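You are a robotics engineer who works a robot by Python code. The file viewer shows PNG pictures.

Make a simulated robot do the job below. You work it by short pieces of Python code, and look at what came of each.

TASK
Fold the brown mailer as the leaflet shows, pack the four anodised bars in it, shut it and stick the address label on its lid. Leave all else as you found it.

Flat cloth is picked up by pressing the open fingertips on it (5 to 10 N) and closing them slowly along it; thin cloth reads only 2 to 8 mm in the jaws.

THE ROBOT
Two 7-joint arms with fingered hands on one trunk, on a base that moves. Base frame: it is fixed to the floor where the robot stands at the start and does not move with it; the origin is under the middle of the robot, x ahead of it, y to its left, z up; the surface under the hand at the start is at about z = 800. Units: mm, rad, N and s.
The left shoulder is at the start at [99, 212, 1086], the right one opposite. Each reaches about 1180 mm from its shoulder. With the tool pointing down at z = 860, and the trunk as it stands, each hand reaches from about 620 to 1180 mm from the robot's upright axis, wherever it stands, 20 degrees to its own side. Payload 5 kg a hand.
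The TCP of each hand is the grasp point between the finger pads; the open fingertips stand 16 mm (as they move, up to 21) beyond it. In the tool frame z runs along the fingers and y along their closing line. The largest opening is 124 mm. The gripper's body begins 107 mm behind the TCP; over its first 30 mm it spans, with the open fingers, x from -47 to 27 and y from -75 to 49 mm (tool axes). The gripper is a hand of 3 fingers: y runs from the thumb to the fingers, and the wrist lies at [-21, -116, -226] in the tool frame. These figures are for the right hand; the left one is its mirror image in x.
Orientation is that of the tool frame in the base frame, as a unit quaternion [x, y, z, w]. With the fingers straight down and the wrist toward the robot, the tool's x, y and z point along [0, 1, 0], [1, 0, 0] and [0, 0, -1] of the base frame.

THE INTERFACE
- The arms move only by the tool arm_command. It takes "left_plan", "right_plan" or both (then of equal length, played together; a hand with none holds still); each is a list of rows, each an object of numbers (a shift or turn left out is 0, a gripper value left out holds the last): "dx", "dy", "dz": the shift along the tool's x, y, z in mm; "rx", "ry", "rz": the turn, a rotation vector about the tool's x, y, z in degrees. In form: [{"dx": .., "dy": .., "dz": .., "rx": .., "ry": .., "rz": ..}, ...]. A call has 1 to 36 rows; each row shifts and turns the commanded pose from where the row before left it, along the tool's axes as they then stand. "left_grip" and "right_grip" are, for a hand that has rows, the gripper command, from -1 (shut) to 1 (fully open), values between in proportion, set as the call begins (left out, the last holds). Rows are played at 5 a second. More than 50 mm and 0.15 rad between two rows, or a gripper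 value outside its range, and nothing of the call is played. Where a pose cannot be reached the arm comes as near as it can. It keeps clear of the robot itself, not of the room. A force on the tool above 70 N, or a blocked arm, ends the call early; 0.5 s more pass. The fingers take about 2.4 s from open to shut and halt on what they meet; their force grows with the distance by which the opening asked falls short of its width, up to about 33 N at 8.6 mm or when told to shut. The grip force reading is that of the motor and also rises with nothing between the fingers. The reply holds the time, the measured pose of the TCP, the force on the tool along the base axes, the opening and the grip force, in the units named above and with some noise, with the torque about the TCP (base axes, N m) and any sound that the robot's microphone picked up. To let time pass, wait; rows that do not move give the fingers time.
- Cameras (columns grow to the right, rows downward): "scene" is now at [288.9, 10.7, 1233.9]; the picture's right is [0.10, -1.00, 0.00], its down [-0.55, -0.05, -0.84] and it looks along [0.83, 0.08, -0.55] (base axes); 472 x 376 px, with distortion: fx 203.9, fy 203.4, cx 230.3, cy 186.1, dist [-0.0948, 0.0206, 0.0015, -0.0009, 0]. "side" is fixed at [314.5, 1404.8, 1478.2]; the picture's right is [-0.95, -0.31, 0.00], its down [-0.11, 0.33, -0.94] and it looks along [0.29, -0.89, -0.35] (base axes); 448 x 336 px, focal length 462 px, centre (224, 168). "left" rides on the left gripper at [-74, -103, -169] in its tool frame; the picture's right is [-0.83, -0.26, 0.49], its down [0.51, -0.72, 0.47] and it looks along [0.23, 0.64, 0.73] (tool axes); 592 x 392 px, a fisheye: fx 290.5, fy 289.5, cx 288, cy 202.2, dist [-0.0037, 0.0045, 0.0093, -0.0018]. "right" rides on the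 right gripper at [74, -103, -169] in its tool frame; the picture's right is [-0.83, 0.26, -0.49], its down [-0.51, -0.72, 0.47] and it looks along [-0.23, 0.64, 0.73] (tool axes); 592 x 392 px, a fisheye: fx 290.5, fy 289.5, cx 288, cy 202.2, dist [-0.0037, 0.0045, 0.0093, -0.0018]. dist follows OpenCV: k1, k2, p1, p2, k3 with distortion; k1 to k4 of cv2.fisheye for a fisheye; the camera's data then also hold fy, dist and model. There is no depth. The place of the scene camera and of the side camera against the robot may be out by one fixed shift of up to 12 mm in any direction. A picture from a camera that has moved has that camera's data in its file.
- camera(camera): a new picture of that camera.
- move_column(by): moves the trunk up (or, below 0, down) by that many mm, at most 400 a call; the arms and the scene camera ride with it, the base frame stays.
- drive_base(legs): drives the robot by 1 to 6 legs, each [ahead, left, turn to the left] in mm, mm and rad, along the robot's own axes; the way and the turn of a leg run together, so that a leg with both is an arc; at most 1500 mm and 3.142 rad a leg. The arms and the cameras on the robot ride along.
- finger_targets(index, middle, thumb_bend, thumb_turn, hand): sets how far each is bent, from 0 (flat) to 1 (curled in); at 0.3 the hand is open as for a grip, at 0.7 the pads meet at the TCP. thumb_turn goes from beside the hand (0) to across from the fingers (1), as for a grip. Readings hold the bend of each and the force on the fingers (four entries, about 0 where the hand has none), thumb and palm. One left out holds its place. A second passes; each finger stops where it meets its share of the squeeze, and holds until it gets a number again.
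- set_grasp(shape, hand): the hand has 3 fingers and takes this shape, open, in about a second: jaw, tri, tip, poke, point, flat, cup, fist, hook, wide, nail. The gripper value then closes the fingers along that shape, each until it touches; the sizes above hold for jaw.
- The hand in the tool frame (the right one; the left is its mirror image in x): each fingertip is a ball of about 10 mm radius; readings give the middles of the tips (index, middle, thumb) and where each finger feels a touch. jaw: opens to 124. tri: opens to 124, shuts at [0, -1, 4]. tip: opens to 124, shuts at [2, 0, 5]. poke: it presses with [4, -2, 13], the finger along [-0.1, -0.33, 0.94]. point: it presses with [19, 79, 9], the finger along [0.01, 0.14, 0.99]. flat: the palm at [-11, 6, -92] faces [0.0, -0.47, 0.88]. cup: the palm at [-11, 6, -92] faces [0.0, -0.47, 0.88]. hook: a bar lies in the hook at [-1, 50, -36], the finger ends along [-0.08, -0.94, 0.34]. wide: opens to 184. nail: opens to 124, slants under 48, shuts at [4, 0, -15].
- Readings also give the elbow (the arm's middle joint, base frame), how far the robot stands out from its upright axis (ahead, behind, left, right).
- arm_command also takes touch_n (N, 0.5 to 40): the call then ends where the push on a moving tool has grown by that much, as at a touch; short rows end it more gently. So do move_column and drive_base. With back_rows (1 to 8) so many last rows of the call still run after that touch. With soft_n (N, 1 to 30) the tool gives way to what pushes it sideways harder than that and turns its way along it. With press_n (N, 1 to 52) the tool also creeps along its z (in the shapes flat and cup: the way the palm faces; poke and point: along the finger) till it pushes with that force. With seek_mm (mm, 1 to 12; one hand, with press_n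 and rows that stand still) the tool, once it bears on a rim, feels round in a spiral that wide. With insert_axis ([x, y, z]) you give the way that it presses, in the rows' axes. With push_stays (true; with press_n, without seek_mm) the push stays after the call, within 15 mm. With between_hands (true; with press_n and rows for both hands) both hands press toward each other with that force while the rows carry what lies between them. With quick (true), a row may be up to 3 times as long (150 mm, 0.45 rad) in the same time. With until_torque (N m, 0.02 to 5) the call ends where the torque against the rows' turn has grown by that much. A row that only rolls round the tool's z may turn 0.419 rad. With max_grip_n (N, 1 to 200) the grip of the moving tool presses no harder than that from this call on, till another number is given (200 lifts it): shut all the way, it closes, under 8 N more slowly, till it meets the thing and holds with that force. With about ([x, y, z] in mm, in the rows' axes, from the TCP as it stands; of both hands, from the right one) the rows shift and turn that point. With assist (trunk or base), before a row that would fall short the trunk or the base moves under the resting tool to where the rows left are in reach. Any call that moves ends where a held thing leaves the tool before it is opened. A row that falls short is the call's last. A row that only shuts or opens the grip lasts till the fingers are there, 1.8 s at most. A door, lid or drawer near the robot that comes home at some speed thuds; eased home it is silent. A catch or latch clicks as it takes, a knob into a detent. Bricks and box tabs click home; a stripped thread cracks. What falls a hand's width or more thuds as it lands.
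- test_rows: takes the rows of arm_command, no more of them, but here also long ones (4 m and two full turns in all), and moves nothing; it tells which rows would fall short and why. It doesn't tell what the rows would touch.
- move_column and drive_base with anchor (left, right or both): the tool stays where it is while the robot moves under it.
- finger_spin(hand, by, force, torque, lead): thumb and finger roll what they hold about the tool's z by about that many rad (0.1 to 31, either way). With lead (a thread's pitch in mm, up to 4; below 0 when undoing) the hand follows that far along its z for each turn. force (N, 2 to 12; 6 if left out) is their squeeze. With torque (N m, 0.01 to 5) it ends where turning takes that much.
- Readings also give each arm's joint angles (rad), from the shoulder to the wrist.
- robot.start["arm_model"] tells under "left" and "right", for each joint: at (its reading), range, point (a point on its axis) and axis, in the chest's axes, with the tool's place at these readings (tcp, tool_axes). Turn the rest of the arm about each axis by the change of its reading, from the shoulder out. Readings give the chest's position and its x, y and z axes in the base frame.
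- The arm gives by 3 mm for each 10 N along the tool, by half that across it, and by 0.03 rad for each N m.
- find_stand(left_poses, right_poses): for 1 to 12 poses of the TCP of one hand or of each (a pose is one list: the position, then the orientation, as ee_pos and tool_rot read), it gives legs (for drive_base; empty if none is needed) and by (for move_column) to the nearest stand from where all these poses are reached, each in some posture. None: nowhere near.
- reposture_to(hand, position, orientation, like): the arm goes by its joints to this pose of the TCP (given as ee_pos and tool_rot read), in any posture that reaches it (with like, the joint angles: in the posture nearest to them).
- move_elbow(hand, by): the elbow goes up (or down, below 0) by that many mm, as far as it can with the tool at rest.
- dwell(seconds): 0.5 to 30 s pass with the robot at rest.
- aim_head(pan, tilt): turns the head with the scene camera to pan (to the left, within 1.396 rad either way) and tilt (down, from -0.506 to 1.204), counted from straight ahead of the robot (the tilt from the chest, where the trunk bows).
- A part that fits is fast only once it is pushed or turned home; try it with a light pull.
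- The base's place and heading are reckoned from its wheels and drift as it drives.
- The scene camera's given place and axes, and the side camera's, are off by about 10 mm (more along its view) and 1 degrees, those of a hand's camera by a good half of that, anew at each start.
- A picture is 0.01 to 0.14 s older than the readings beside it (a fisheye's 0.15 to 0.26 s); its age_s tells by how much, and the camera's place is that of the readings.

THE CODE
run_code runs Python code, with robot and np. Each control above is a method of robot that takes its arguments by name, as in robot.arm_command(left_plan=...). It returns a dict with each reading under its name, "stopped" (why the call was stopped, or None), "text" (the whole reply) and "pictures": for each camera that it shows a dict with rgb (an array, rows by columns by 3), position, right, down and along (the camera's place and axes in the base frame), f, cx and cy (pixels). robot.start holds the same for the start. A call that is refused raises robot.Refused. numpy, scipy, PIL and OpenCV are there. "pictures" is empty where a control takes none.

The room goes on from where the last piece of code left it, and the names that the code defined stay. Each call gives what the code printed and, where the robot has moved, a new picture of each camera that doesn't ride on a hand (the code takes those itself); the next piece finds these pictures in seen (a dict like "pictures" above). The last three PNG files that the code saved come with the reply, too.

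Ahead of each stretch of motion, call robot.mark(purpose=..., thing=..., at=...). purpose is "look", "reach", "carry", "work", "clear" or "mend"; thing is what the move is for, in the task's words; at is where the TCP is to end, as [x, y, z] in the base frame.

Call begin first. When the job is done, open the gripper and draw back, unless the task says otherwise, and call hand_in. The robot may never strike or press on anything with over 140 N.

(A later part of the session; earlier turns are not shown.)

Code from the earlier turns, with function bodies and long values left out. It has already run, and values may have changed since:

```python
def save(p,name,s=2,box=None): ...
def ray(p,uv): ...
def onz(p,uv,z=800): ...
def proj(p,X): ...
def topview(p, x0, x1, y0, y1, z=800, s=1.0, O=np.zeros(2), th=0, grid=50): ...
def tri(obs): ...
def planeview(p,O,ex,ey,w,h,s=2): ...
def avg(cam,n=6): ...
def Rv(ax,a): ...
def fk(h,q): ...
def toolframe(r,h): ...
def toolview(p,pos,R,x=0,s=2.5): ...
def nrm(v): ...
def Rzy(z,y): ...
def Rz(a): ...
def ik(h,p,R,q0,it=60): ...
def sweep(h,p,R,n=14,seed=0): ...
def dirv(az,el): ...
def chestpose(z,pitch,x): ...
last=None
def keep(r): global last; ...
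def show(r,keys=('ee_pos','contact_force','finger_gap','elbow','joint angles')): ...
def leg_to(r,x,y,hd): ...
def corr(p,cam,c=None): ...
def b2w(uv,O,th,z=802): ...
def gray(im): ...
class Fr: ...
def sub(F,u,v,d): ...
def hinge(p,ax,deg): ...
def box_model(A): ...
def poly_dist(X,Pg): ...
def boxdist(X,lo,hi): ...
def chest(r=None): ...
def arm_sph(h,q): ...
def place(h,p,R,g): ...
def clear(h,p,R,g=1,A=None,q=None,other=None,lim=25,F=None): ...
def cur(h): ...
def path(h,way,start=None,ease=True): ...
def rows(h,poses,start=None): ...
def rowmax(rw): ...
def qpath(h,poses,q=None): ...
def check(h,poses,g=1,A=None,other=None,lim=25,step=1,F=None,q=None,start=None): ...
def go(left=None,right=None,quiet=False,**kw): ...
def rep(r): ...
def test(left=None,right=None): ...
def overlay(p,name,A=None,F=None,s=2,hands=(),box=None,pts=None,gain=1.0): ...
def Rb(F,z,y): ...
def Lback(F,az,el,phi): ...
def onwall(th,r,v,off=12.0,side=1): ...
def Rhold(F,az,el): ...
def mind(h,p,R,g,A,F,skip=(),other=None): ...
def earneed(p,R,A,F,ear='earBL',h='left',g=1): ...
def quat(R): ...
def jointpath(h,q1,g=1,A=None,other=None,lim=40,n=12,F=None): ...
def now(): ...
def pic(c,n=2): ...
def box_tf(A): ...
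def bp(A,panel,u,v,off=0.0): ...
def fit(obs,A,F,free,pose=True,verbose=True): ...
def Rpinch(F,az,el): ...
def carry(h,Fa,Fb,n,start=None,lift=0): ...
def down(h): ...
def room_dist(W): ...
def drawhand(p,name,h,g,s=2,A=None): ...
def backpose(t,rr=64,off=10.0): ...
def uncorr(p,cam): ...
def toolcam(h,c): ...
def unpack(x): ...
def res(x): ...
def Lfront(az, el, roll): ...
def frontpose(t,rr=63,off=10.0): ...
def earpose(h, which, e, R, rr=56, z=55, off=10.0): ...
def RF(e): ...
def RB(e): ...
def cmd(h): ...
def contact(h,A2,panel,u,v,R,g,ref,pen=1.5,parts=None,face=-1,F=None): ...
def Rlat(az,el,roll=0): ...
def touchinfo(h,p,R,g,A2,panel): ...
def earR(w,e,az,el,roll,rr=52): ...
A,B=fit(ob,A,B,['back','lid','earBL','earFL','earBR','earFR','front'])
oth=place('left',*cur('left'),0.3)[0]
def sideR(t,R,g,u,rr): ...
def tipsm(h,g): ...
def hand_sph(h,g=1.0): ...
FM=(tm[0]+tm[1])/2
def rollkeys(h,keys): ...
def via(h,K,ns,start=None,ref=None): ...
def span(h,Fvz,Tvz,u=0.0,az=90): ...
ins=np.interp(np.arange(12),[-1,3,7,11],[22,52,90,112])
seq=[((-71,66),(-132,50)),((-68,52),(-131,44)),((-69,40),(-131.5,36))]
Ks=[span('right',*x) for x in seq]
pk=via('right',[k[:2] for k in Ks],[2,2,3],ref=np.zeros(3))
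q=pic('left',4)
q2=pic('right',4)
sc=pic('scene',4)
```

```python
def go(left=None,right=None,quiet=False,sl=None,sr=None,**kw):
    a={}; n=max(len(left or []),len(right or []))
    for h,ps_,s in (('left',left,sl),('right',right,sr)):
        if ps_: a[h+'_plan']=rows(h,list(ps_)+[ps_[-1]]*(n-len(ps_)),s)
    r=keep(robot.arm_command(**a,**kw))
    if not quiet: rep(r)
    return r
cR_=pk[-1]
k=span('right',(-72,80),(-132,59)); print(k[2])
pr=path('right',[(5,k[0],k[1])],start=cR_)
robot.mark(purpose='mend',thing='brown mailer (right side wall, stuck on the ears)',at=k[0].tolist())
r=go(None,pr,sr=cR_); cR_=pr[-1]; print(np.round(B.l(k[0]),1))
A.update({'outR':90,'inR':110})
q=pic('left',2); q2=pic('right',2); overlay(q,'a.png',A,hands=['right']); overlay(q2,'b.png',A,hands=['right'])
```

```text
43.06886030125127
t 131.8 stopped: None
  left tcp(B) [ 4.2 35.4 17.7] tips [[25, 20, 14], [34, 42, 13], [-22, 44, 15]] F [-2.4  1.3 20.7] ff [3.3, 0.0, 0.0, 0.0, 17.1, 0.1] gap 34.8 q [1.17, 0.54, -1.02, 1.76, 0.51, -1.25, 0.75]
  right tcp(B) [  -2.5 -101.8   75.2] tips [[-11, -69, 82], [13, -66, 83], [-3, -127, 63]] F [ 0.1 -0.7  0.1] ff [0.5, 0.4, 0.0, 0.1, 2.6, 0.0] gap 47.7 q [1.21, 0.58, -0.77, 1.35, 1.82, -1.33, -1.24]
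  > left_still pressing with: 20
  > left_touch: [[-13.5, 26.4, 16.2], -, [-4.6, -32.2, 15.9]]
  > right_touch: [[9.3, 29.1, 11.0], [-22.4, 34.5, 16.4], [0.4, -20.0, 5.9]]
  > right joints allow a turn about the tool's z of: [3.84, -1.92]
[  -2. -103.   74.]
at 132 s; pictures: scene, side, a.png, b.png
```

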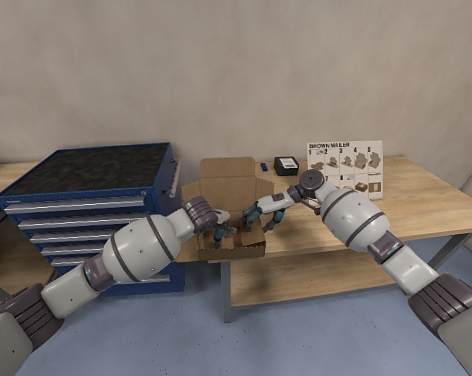

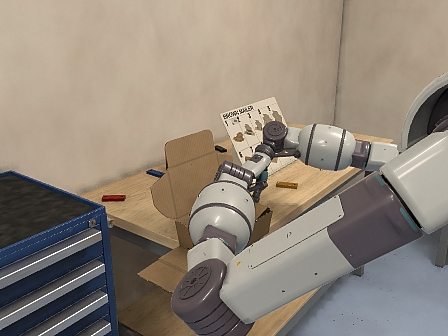

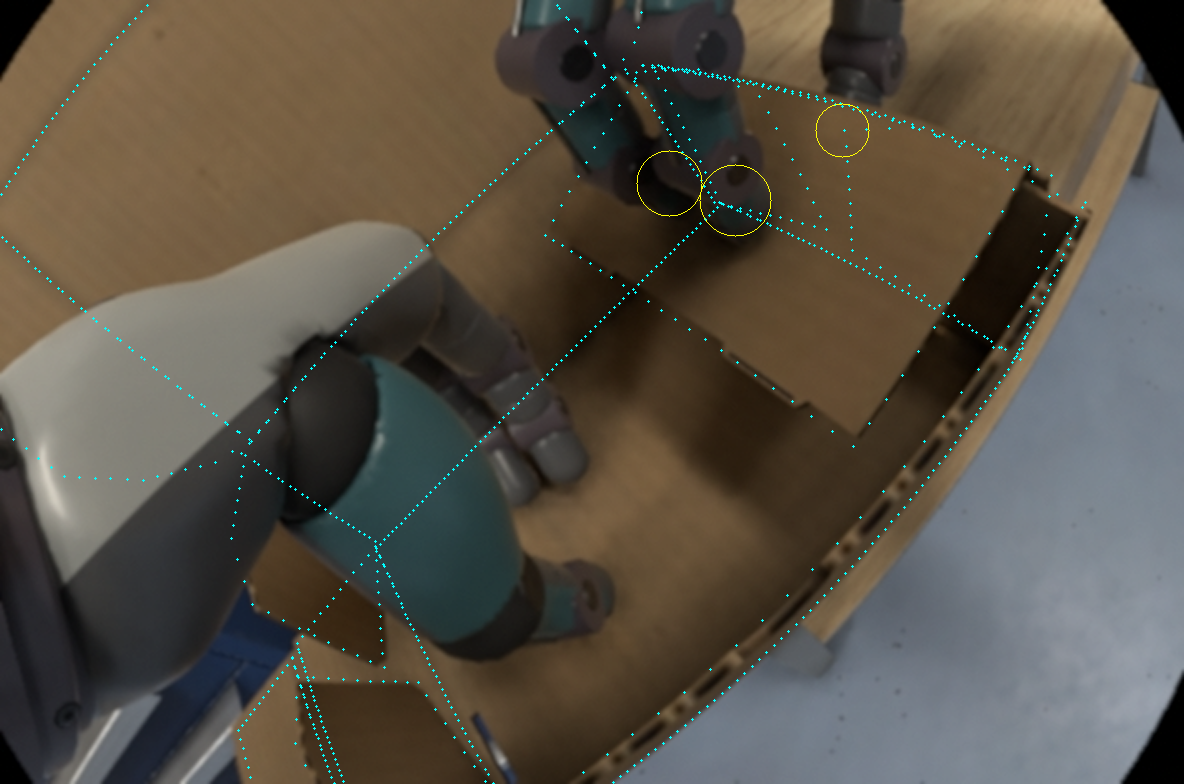

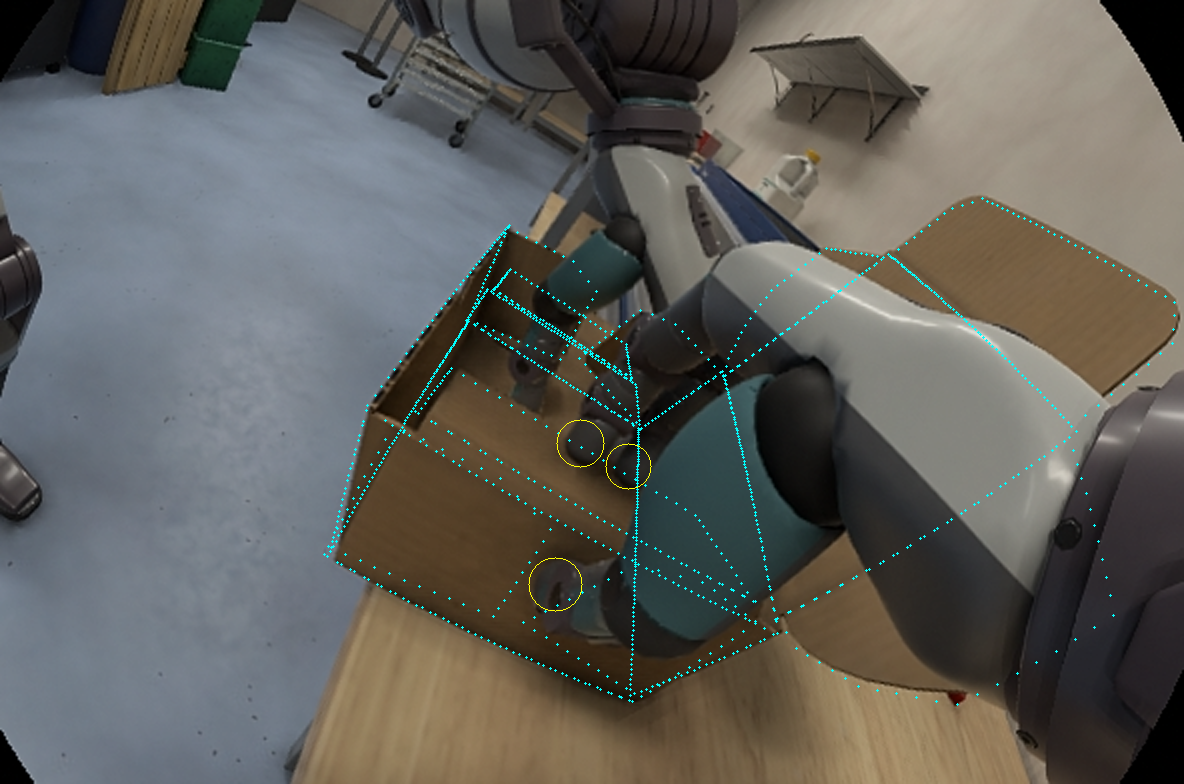

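```python
r=go(None,[cur('right')]*4,press_n=4,insert_axis=down('right'),push_stays=True)
Rw=Lback(B,-90,20,0)
p,R=cur('left'); sL=(p+[0,0,-6],R)
pl=path('left',[(5,p+B.R@[-6,8,112],R),(7,B.w([-8,130,142]),Rb(B,dirv(-72,-58),dirv(-8,0))),(7,B.w([0,186,72]),Rw)],start=sL)
oth=place('right',*cur('right'),0.38)[0]
ql=check('left',pl,np.interp(np.arange(len(pl)),[5,12],[0.3,1]),A,other=oth,lim=14,start=sL); test(pl)
```

```text
t 133.3 stopped: None
  left tcp(B) [ 4.1 35.5 17.7] tips [[25, 20, 14], [34, 42, 13], [-22, 44, 15]] F [-2.6  1.1 21.3] ff [3.5, 0.1, 0.1, 0.0, 17.4, 0.1] gap 34.8 q [1.17, 0.54, -1.02, 1.76, 0.51, -1.25, 0.75]
  right tcp(B) [  -3.  -103.3   73.2] tips [[-12, -71, 79], [13, -69, 80], [-3, -127, 61]] F [ 0.4 -3.7  2.3] ff [0.9, 0.2, 0.0, 0.1, 4.3, 0.0] gap 42.7 q [1.21, 0.58, -0.77, 1.34, 1.81, -1.33, -1.24]
  > left_mean force: [-1.33, 1.8, 20.61]
  > left_still pressing with: 20
  > left_touch: [[-12.7, 25.6, 16.2], -, [-3.6, -32.0, 15.8]]
  > right_mean force: [-0.57, -3.11, 2.16]
  > right_still pressing with: 4
  > right_touch: [[8.8, 26.5, 10.5], [-20.8, 32.5, 15.8], [-0.1, -18.7, 6.2]]
  > right joints allow a turn about the tool's z of: [3.84, -1.92]
left 19 rows, max (np.float64(34.2), np.float64(0.138))
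   0 ['bench:thb_tip:2', 'floor:thb_tip:-1']  
   q end [ 0.71  0.84 -0.55  1.67  1.89 -0.45  0.27] elbow [-437.  518.  174.]
test: every row is in reach
left fingertips at the last pose, as now bent (base frame): [[778.0, 383.0, 869.0], [783.0, 390.0, 846.0], [730.0, 406.0, 861.0]]
at 133 s; pictures: scene, side
```

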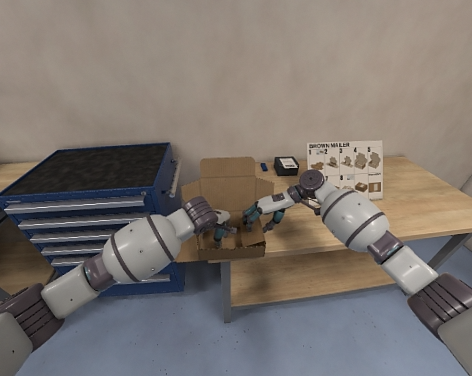

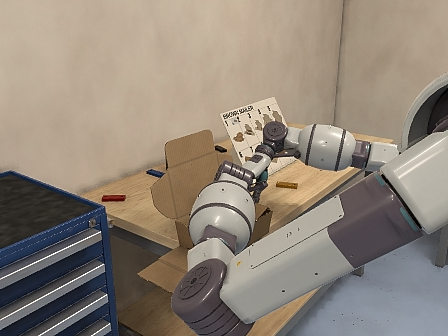

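```python
robot.mark(purpose='reach',thing='brown mailer (front and back walls)',at=B.w([1,82,48]).tolist())
r=go(pl,None,sl=sL)
r=keep(robot.set_grasp(shape='wide',hand='left')); rep(r); print(r['left_fingertips'],r['left_bend'])
q=pic('left',2); q2=pic('right',2); sc=pic('scene',3)
overlay(q,'a.png',A,hands=['right','left']); overlay(q2,'b.png',A,hands=['left']); overlay(sc,'c.png',A,s=7,box=(110,150,310,290),gain=1.3,hands=['left'])
```

```text
t 137.6 stopped: None
  left tcp(B) [ -1.6 185.4  67.4] tips [[26, 178, 74], [26, 186, 51], [-29, 181, 67]] F [ 0.6 -0.4  0.1] ff [0.0, 0.1, 0.0, 0.1, 0.0, 0.0] gap 34.8 q [0.69, 0.83, -0.53, 1.67, 1.88, -0.45, 0.26]
  right tcp(B) [  -1.6 -102.9   67. ] tips [[-11, -69, 74], [15, -70, 73], [-1, -128, 53]] F [-0.3 -0.6  3.8] ff [2.2, 0.2, 0.0, 0.0, 0.4, 0.0] gap 41.1 q [1.2, 0.58, -0.77, 1.34, 1.81, -1.33, -1.25]
  > right_still pressing with: 4
  > right_touch: [[9.4, 25.6, 9.5], -, [0.6, -17.9, 7.3]]
  > left joints allow a turn about the tool's z of: [2.967, -3.316]
t 138.5 stopped: None
  left tcp(B) [ -1.6 185.3  67.4] tips [[99, 200, 83], [94, 204, 59], [-103, 200, 72]] F [-0.   0.6  0.2] ff [0.0, 0.1, 0.1, 0.0, 0.0, 0.1] gap 175.7 q [0.69, 0.83, -0.53, 1.67, 1.88, -0.45, 0.26]
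  right tcp(B) [  -1.3 -101.7   65.2] tips [[-10, -68, 72], [15, -69, 71], [-1, -127, 52]] F [ 1.2 -0.4  3. ] ff [2.5, 0.2, 0.1, 0.0, 0.2, 0.1] gap 41.3 q [1.2, 0.58, -0.77, 1.33, 1.82, -1.33, -1.25]
  > right_still pressing with: 4
  > right_touch: [[9.0, 26.0, 9.6], -, -]
[[-9.0, 100.4, -18.1], [15.2, 95.9, -14.3], [-0.4, -100.8, -16.2]] [0.15, 0.19, 0.0, 1.0]
at 139 s; pictures: scene, side, a.png, b.png, c.png
```

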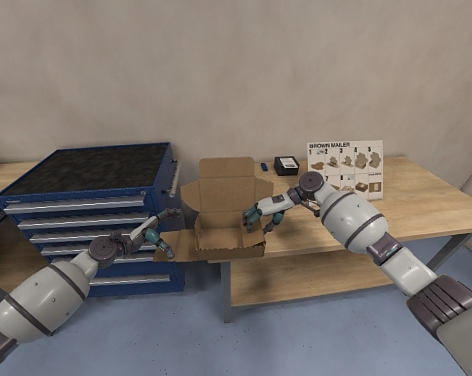

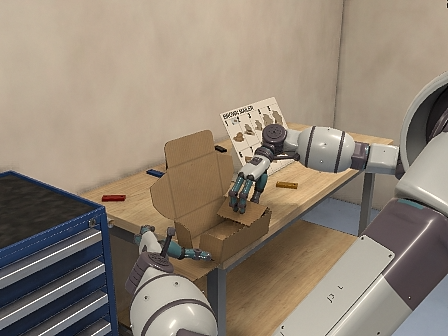

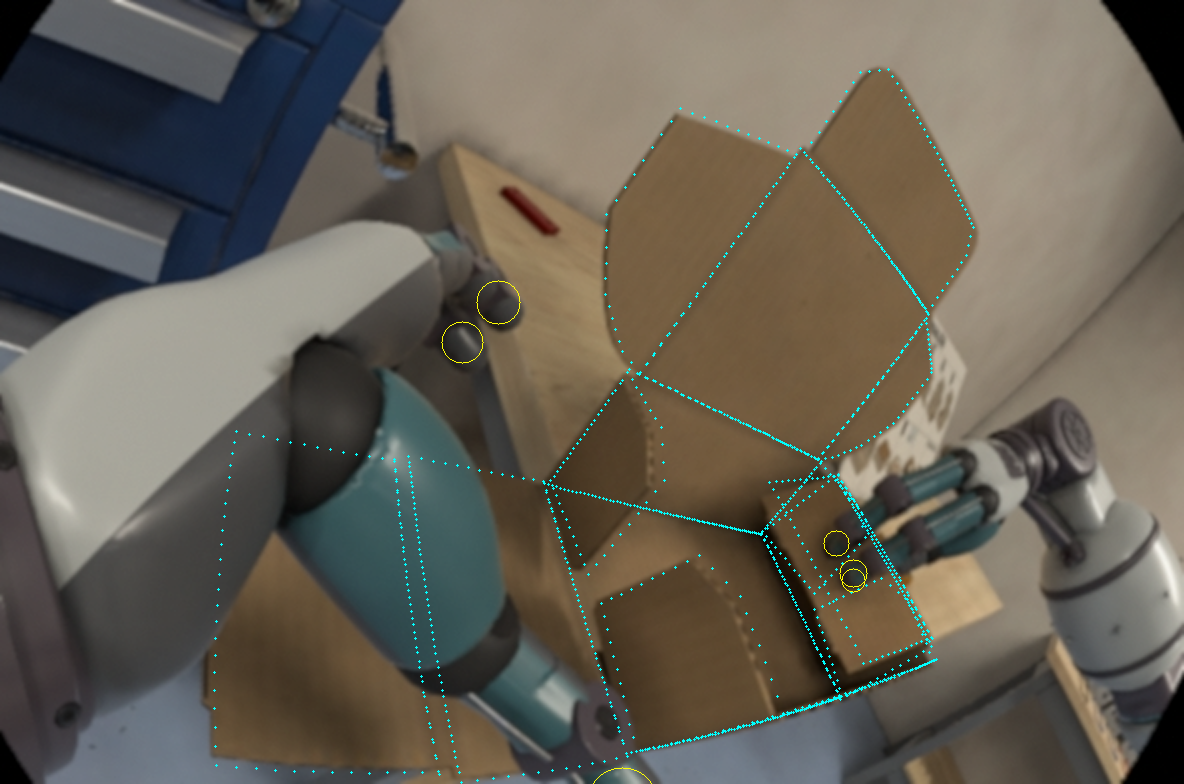

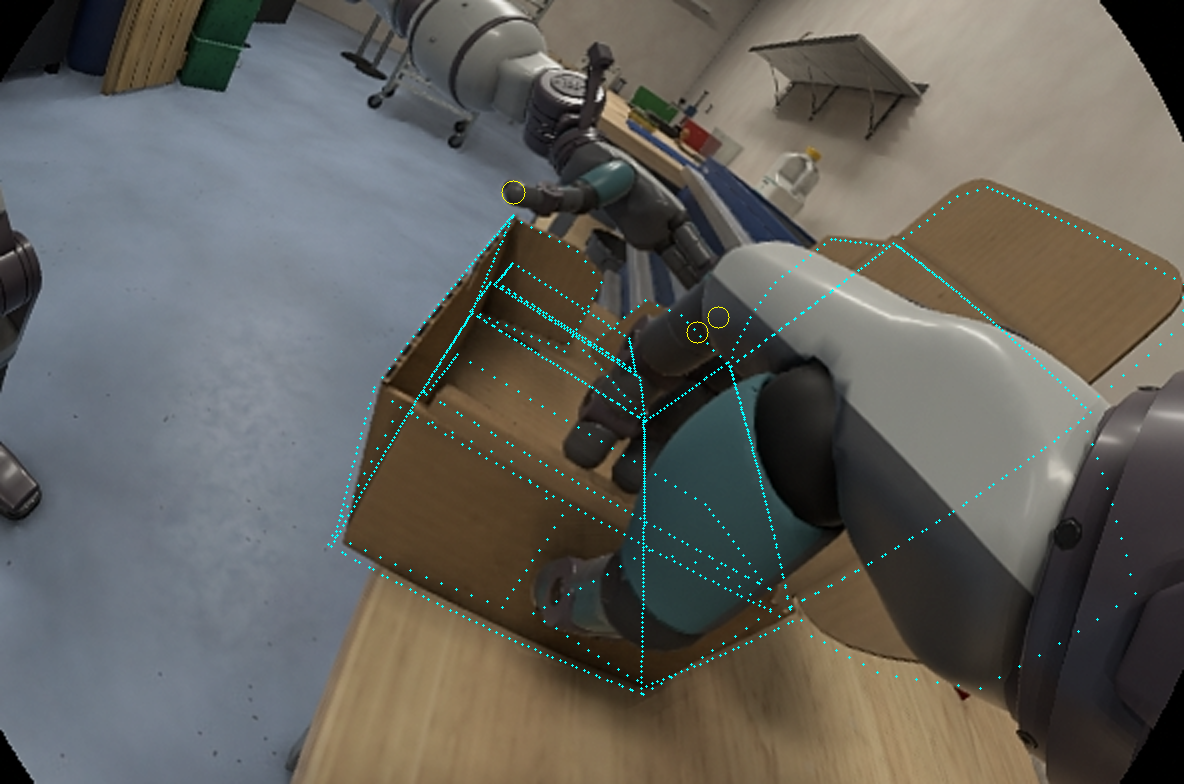

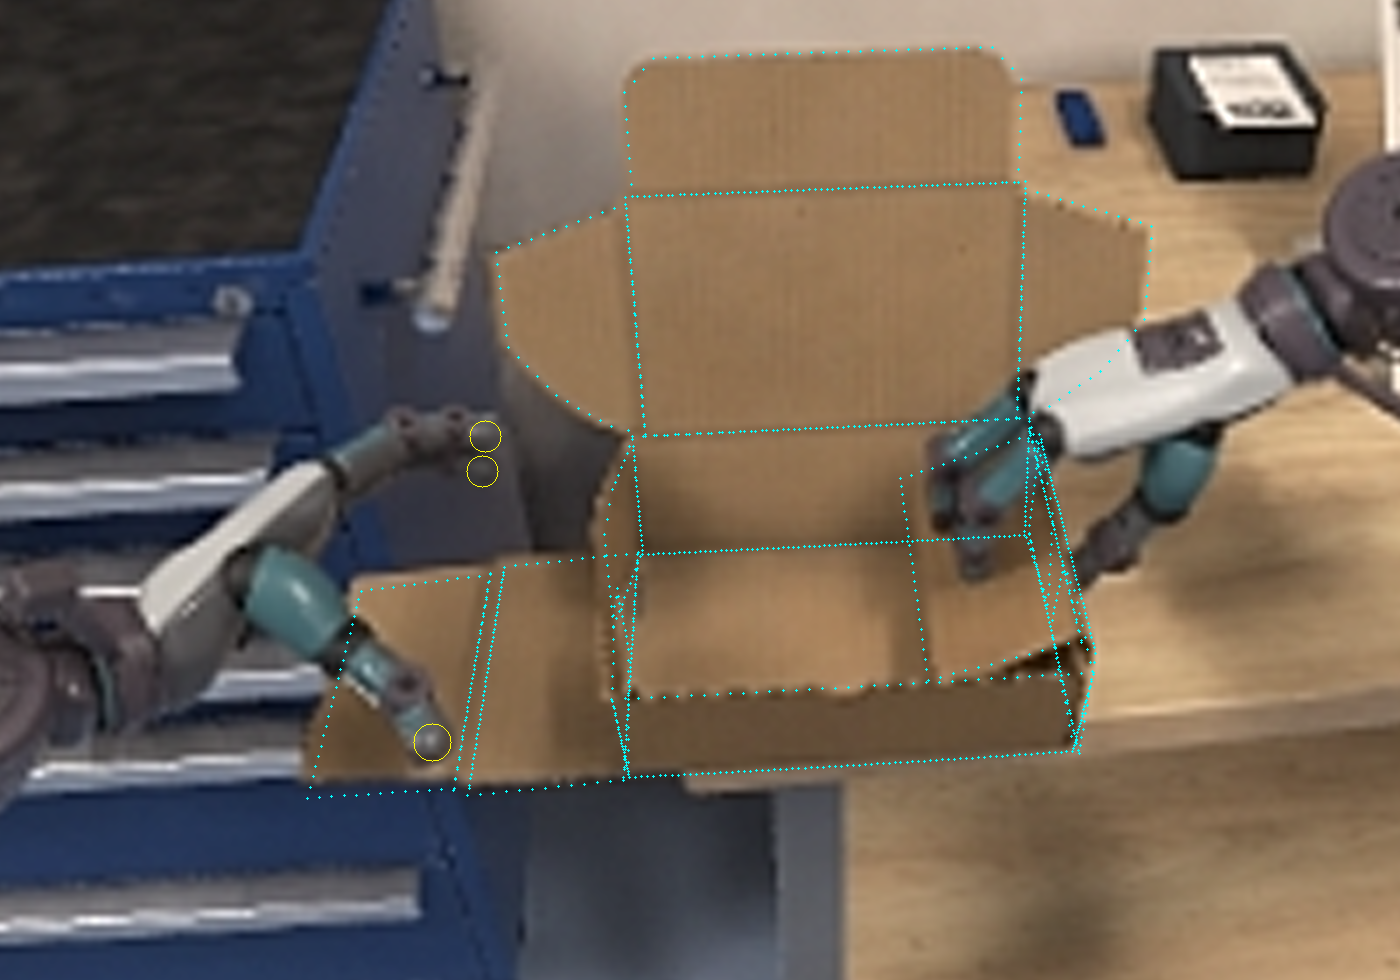

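```python
q=pic('left',3); overlay(q,'a.png',A,s=5,box=(220,140,490,392),gain=1.5)
r=keep(robot.dwell(seconds=0.5)) if False else last
ob=[(q,'floor',77.5,118.5,np.array([545,484])/2),(q,'back',159,115.5,np.array([627,373])/2),(q,'earBL',80.5,189,np.array([577,567])/2),(q,'earFL',-80.5,189,np.array([594,603])/2),(q,'earFL',-141,189,np.array([688,560])/2),(q,'floor',-77.5,118.5,np.array([629,753])/2),(q,'lid',307,108,np.array([801,151])/2),(q,'lid',307,-108,np.array([928,316])/2),(q,'back',159,-115.5,np.array([826,461])/2),(q,'front',-159,-115.5,np.array([934,655])/2),(q,'inL',-71.5,287,np.array([213,756])/2),
 (q2,'floor',-79,-120,np.array([343,540])/2),(q2,'floor',79,-120,np.array([645,688])/2),(q2,'front',-159,115.5,np.array([514,218])/2),(q2,'front',-159,-115.5,np.array([384,381])/2)]
A,B=fit(ob,A,B,['back','lid','earBL','earFL','front','outL'])
overlay(q,'b.png',A,s=5,box=(220,140,490,392),gain=1.5)
```

```text
Fr(690.8,227.1,-21.28) in T [ 60.9 -85.6] -1.5 {'back': np.float64(78.4), 'lid': np.float64(0.1), 'earBL': np.float64(78.6), 'earFL': np.float64(87.3), 'front': np.float64(83.2), 'outL': np.float64(0.7)} res [2.8 1.8 3.5 0.7 3.8 3.3 2.4 1.4 2.6 0.8 0.1 7.5 2.2 2.  2.2]
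at 139 s; pictures: a.png, b.png
```

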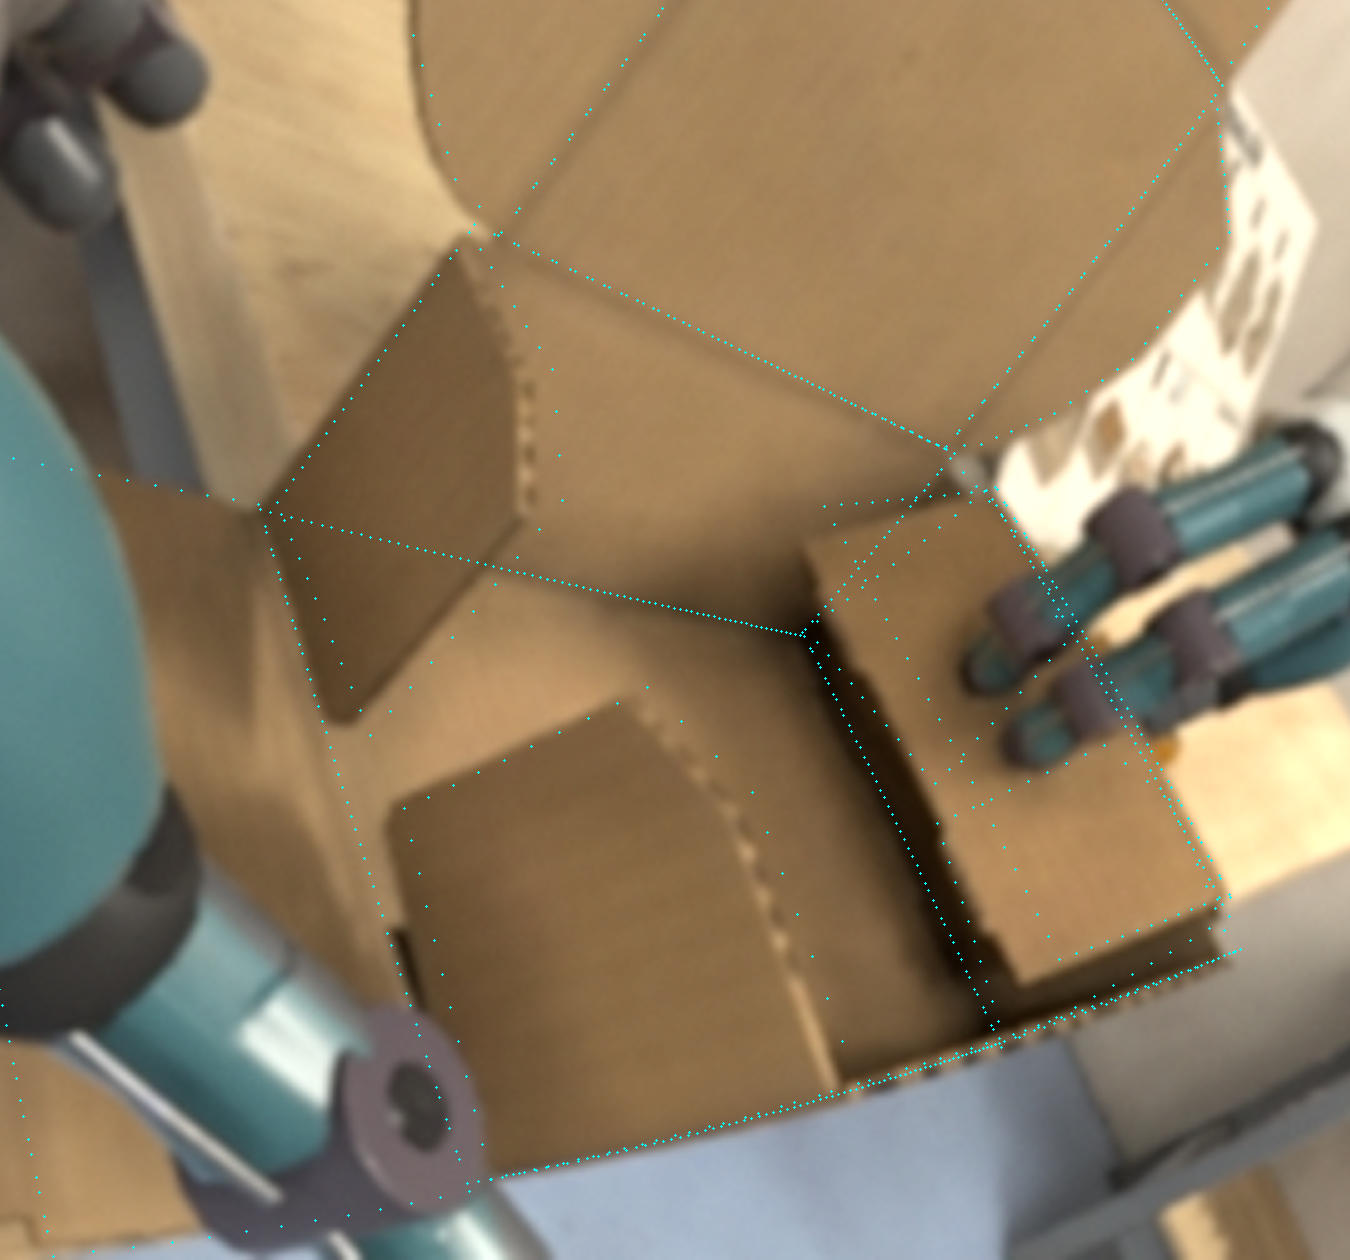

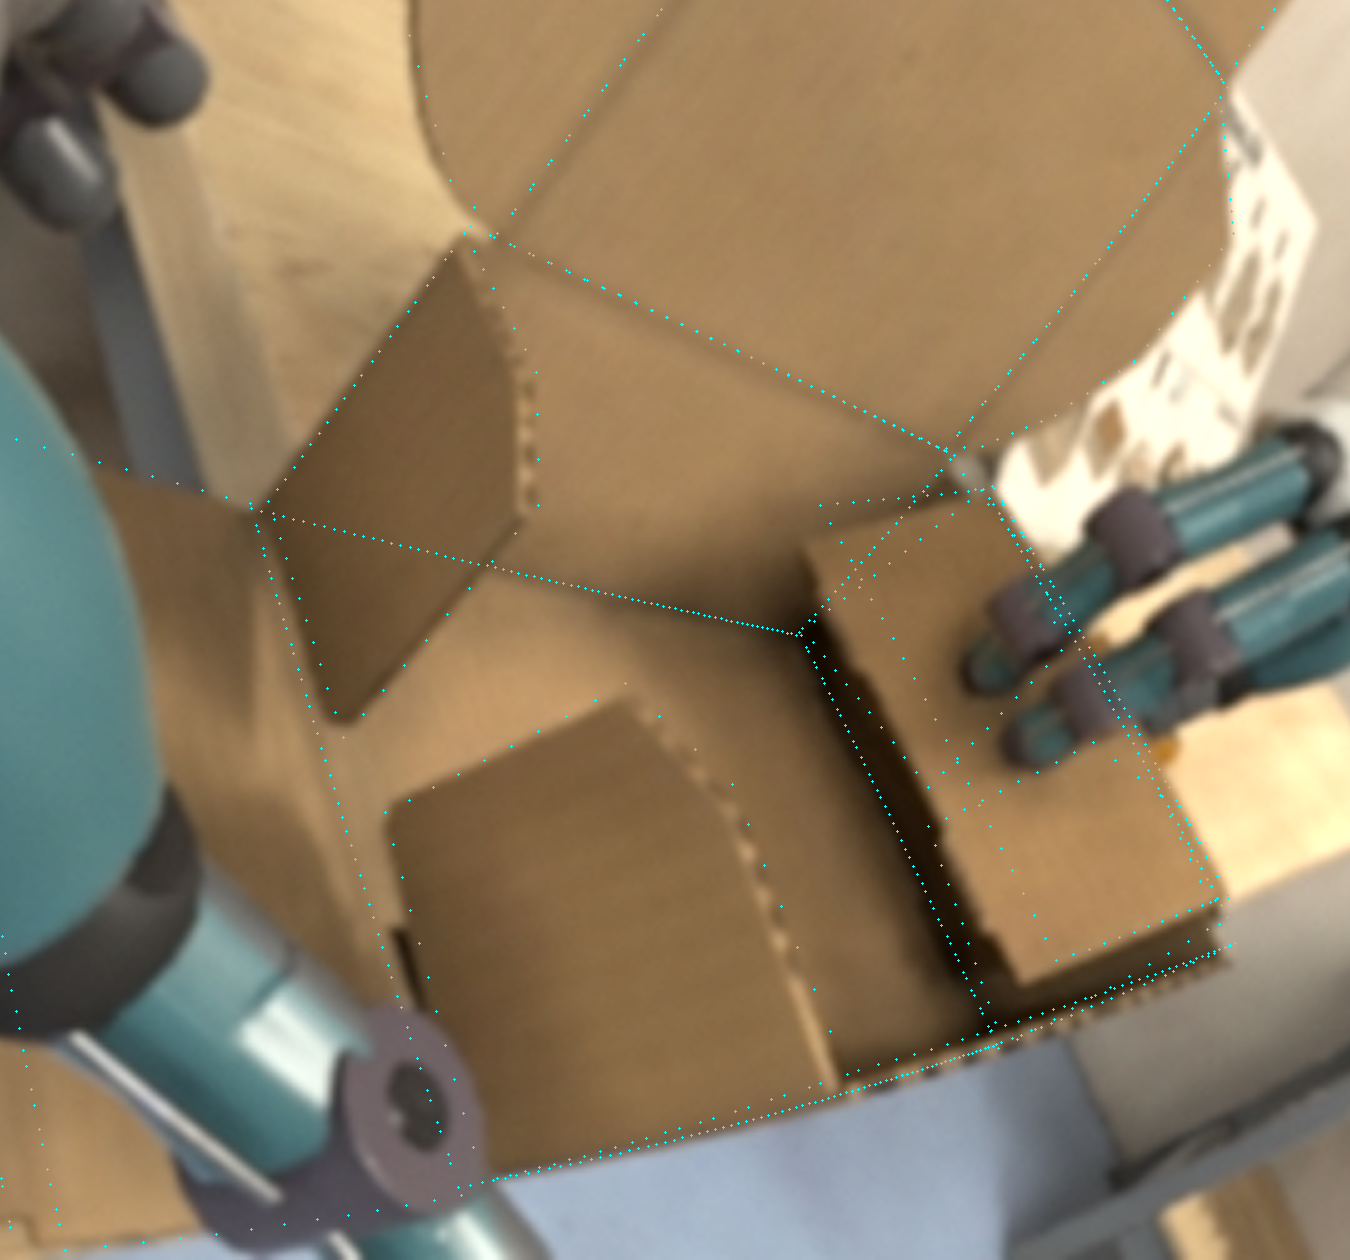

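```python
Rw=Lback(B,-88,20,0); tw=np.array(last['left_fingertips'])
goal=B.w([0.5,93.5,22.5]); print(np.round(B.l(tw@Rw.T+goal),1))
pl=path('left',[(7,B.w([0.5,122,25]),Rw)])
r=go(pl,None,left_grip=1,quiet=True)
pl=path('left',[(6,goal,Rw)],ease=False)
r=go(pl,None,touch_n=2.5); print(r['left_fingertips'])
q=pic('left',2); overlay(q,'a.png',A,hands=['left'],gain=1.3); sc=pic('scene',3); overlay(sc,'c.png',A,s=7,box=(110,150,310,290),gain=1.3,hands=['left'])
```

```text
[[ 100.3  110.5   38.3]
 [  95.9  115.1   14.2]
 [-100.8  105.5   27.3]]
t 142.5 stopped: stopped in row 6 (left hand): the force on the tool changed by as much as was asked; the commanded pose now lies on the row's line, as far along as the tool got
  left tcp(B) [ 1.1 99.  23. ] tips [[102, 117, 39], [103, 124, 16], [-103, 114, 28]] F [-0.   0.6 -0.2] ff [0.1, 0.0, 0.0, 0.0, 0.0, 0.1] gap 183.6 q [0.75, 0.74, -0.7, 1.64, 1.7, -0.3, 0.39]
  right tcp(B) [  -1.4 -105.2   63. ] tips [[-11, -72, 70], [15, -72, 69], [0, -132, 50]] F [ 0.8 -0.9  2.2] ff [1.6, 0.1, 0.0, 0.1, 1.1, 0.1] gap 44.0 q [1.2, 0.58, -0.77, 1.33, 1.81, -1.33, -1.25]
  > right_still pressing with: 4
  > right_touch: [[8.6, 26.3, 10.1], -, [-0.6, -20.5, 6.9]]
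  > left joints allow a turn about the tool's z of: [0.0, 0.0]
  > stopped in row 6 (left hand): the force on the tool changed by as much as was asked; the commanded pose now lies on the row's line, as far along as the tool got
[[-8.8, 101.1, -18.9], [14.9, 102.1, -18.2], [0.4, -103.6, -19.1]]
at 142 s; pictures: scene, side, a.png, c.png
```

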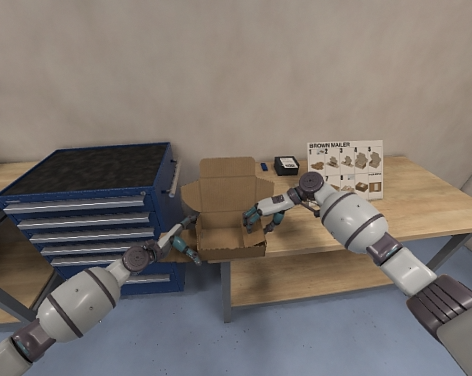

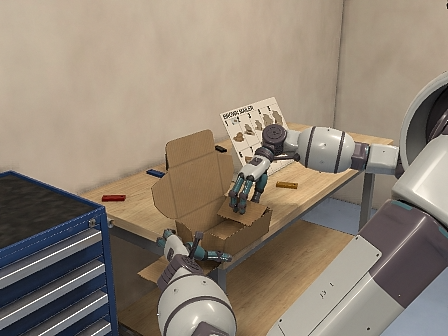

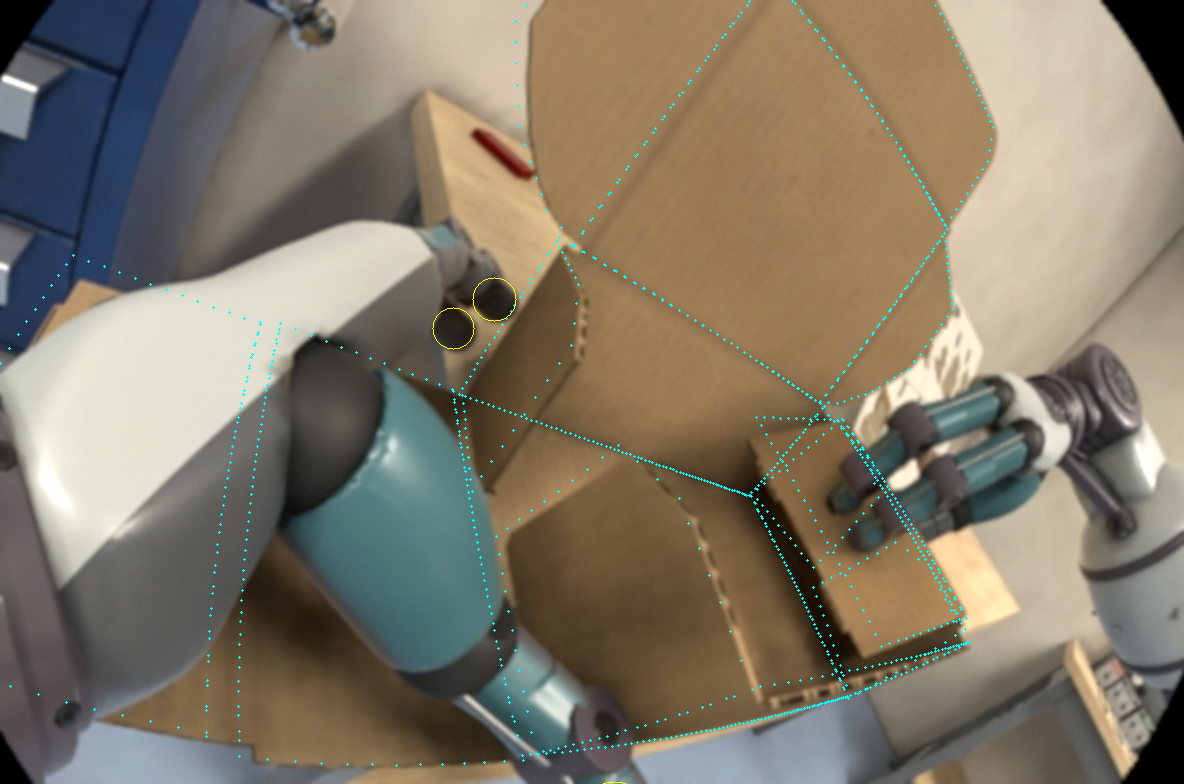

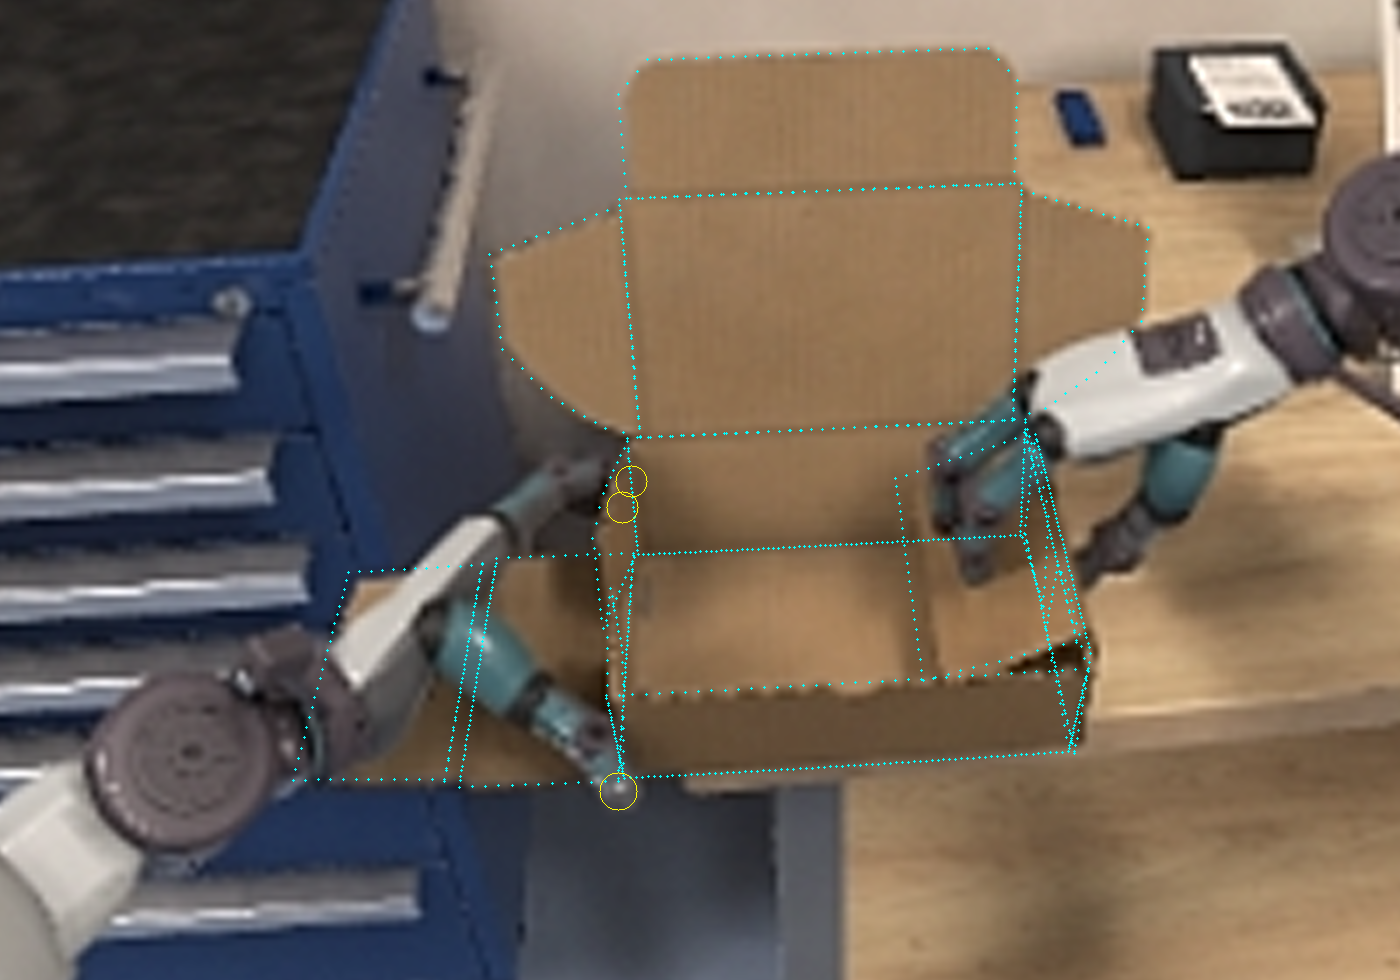

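```python
p,R=cur('left'); tw=np.array(last['left_fingertips']); th_=p+R@tw[2]
R2=Rz(np.radians(4))@R
pl=path('left',[(4,th_+B.R@[-0.5,-1.5,1],R2,tw[2])])
robot.mark(purpose='work',thing='brown mailer (squeeze front and back walls upright)',at=pl[-1][0].tolist())
r=go(pl,None,quiet=True)
r=go([pl[-1]]*5,None,sl=pl[-1],left_grip=152/92-1,max_grip_n=9); print(r['left_fingertips'],r['left_gripper_force'])
A.update({'front':89,'back':89})
q=pic('left',2); overlay(q,'a.png',A,hands=['left'],gain=1.3); q2=pic('right',2); overlay(q2,'b.png',A,hands=['left'],gain=1.3)
```

```text
t 146.6 stopped: None
  left tcp(B) [  0.9 107.4  23.6] tips [[89, 121, 36], [87, 129, 13], [-94, 108, 28]] F [2.  2.4 1.3] ff [3.0, 0.0, 0.1, 0.0, 1.6, 0.0] gap 165.1 q [0.76, 0.77, -0.75, 1.68, 1.42, -0.19, 0.71]
  right tcp(B) [  -1.8 -104.5   61.2] tips [[-10, -72, 67], [14, -72, 67], [-1, -130, 48]] F [ 0.  -2.6  3.2] ff [1.7, 0.1, 0.0, 0.0, 2.8, 0.0] gap 40.1 q [1.2, 0.58, -0.77, 1.33, 1.81, -1.32, -1.26]
  > left_mean force: [0.72, 2.04, 0.87]
  > left_touch: [[-11.7, 84.8, -3.3], -, [-2.1, -76.4, -17.5]]
  > right_mean force: [-0.17, -1.73, 3.58]
  > right_still pressing with: 4
  > right_touch: [[8.0, 24.3, 10.6], -, [-0.8, -20.2, 7.0]]
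  > left joints allow a turn about the tool's z of: [0.0, 0.0]
[[-9.4, 88.7, -7.7], [15.0, 88.2, -7.3], [-0.5, -93.9, -12.0]] 5.1
at 147 s; pictures: scene, side, a.png, b.png
```

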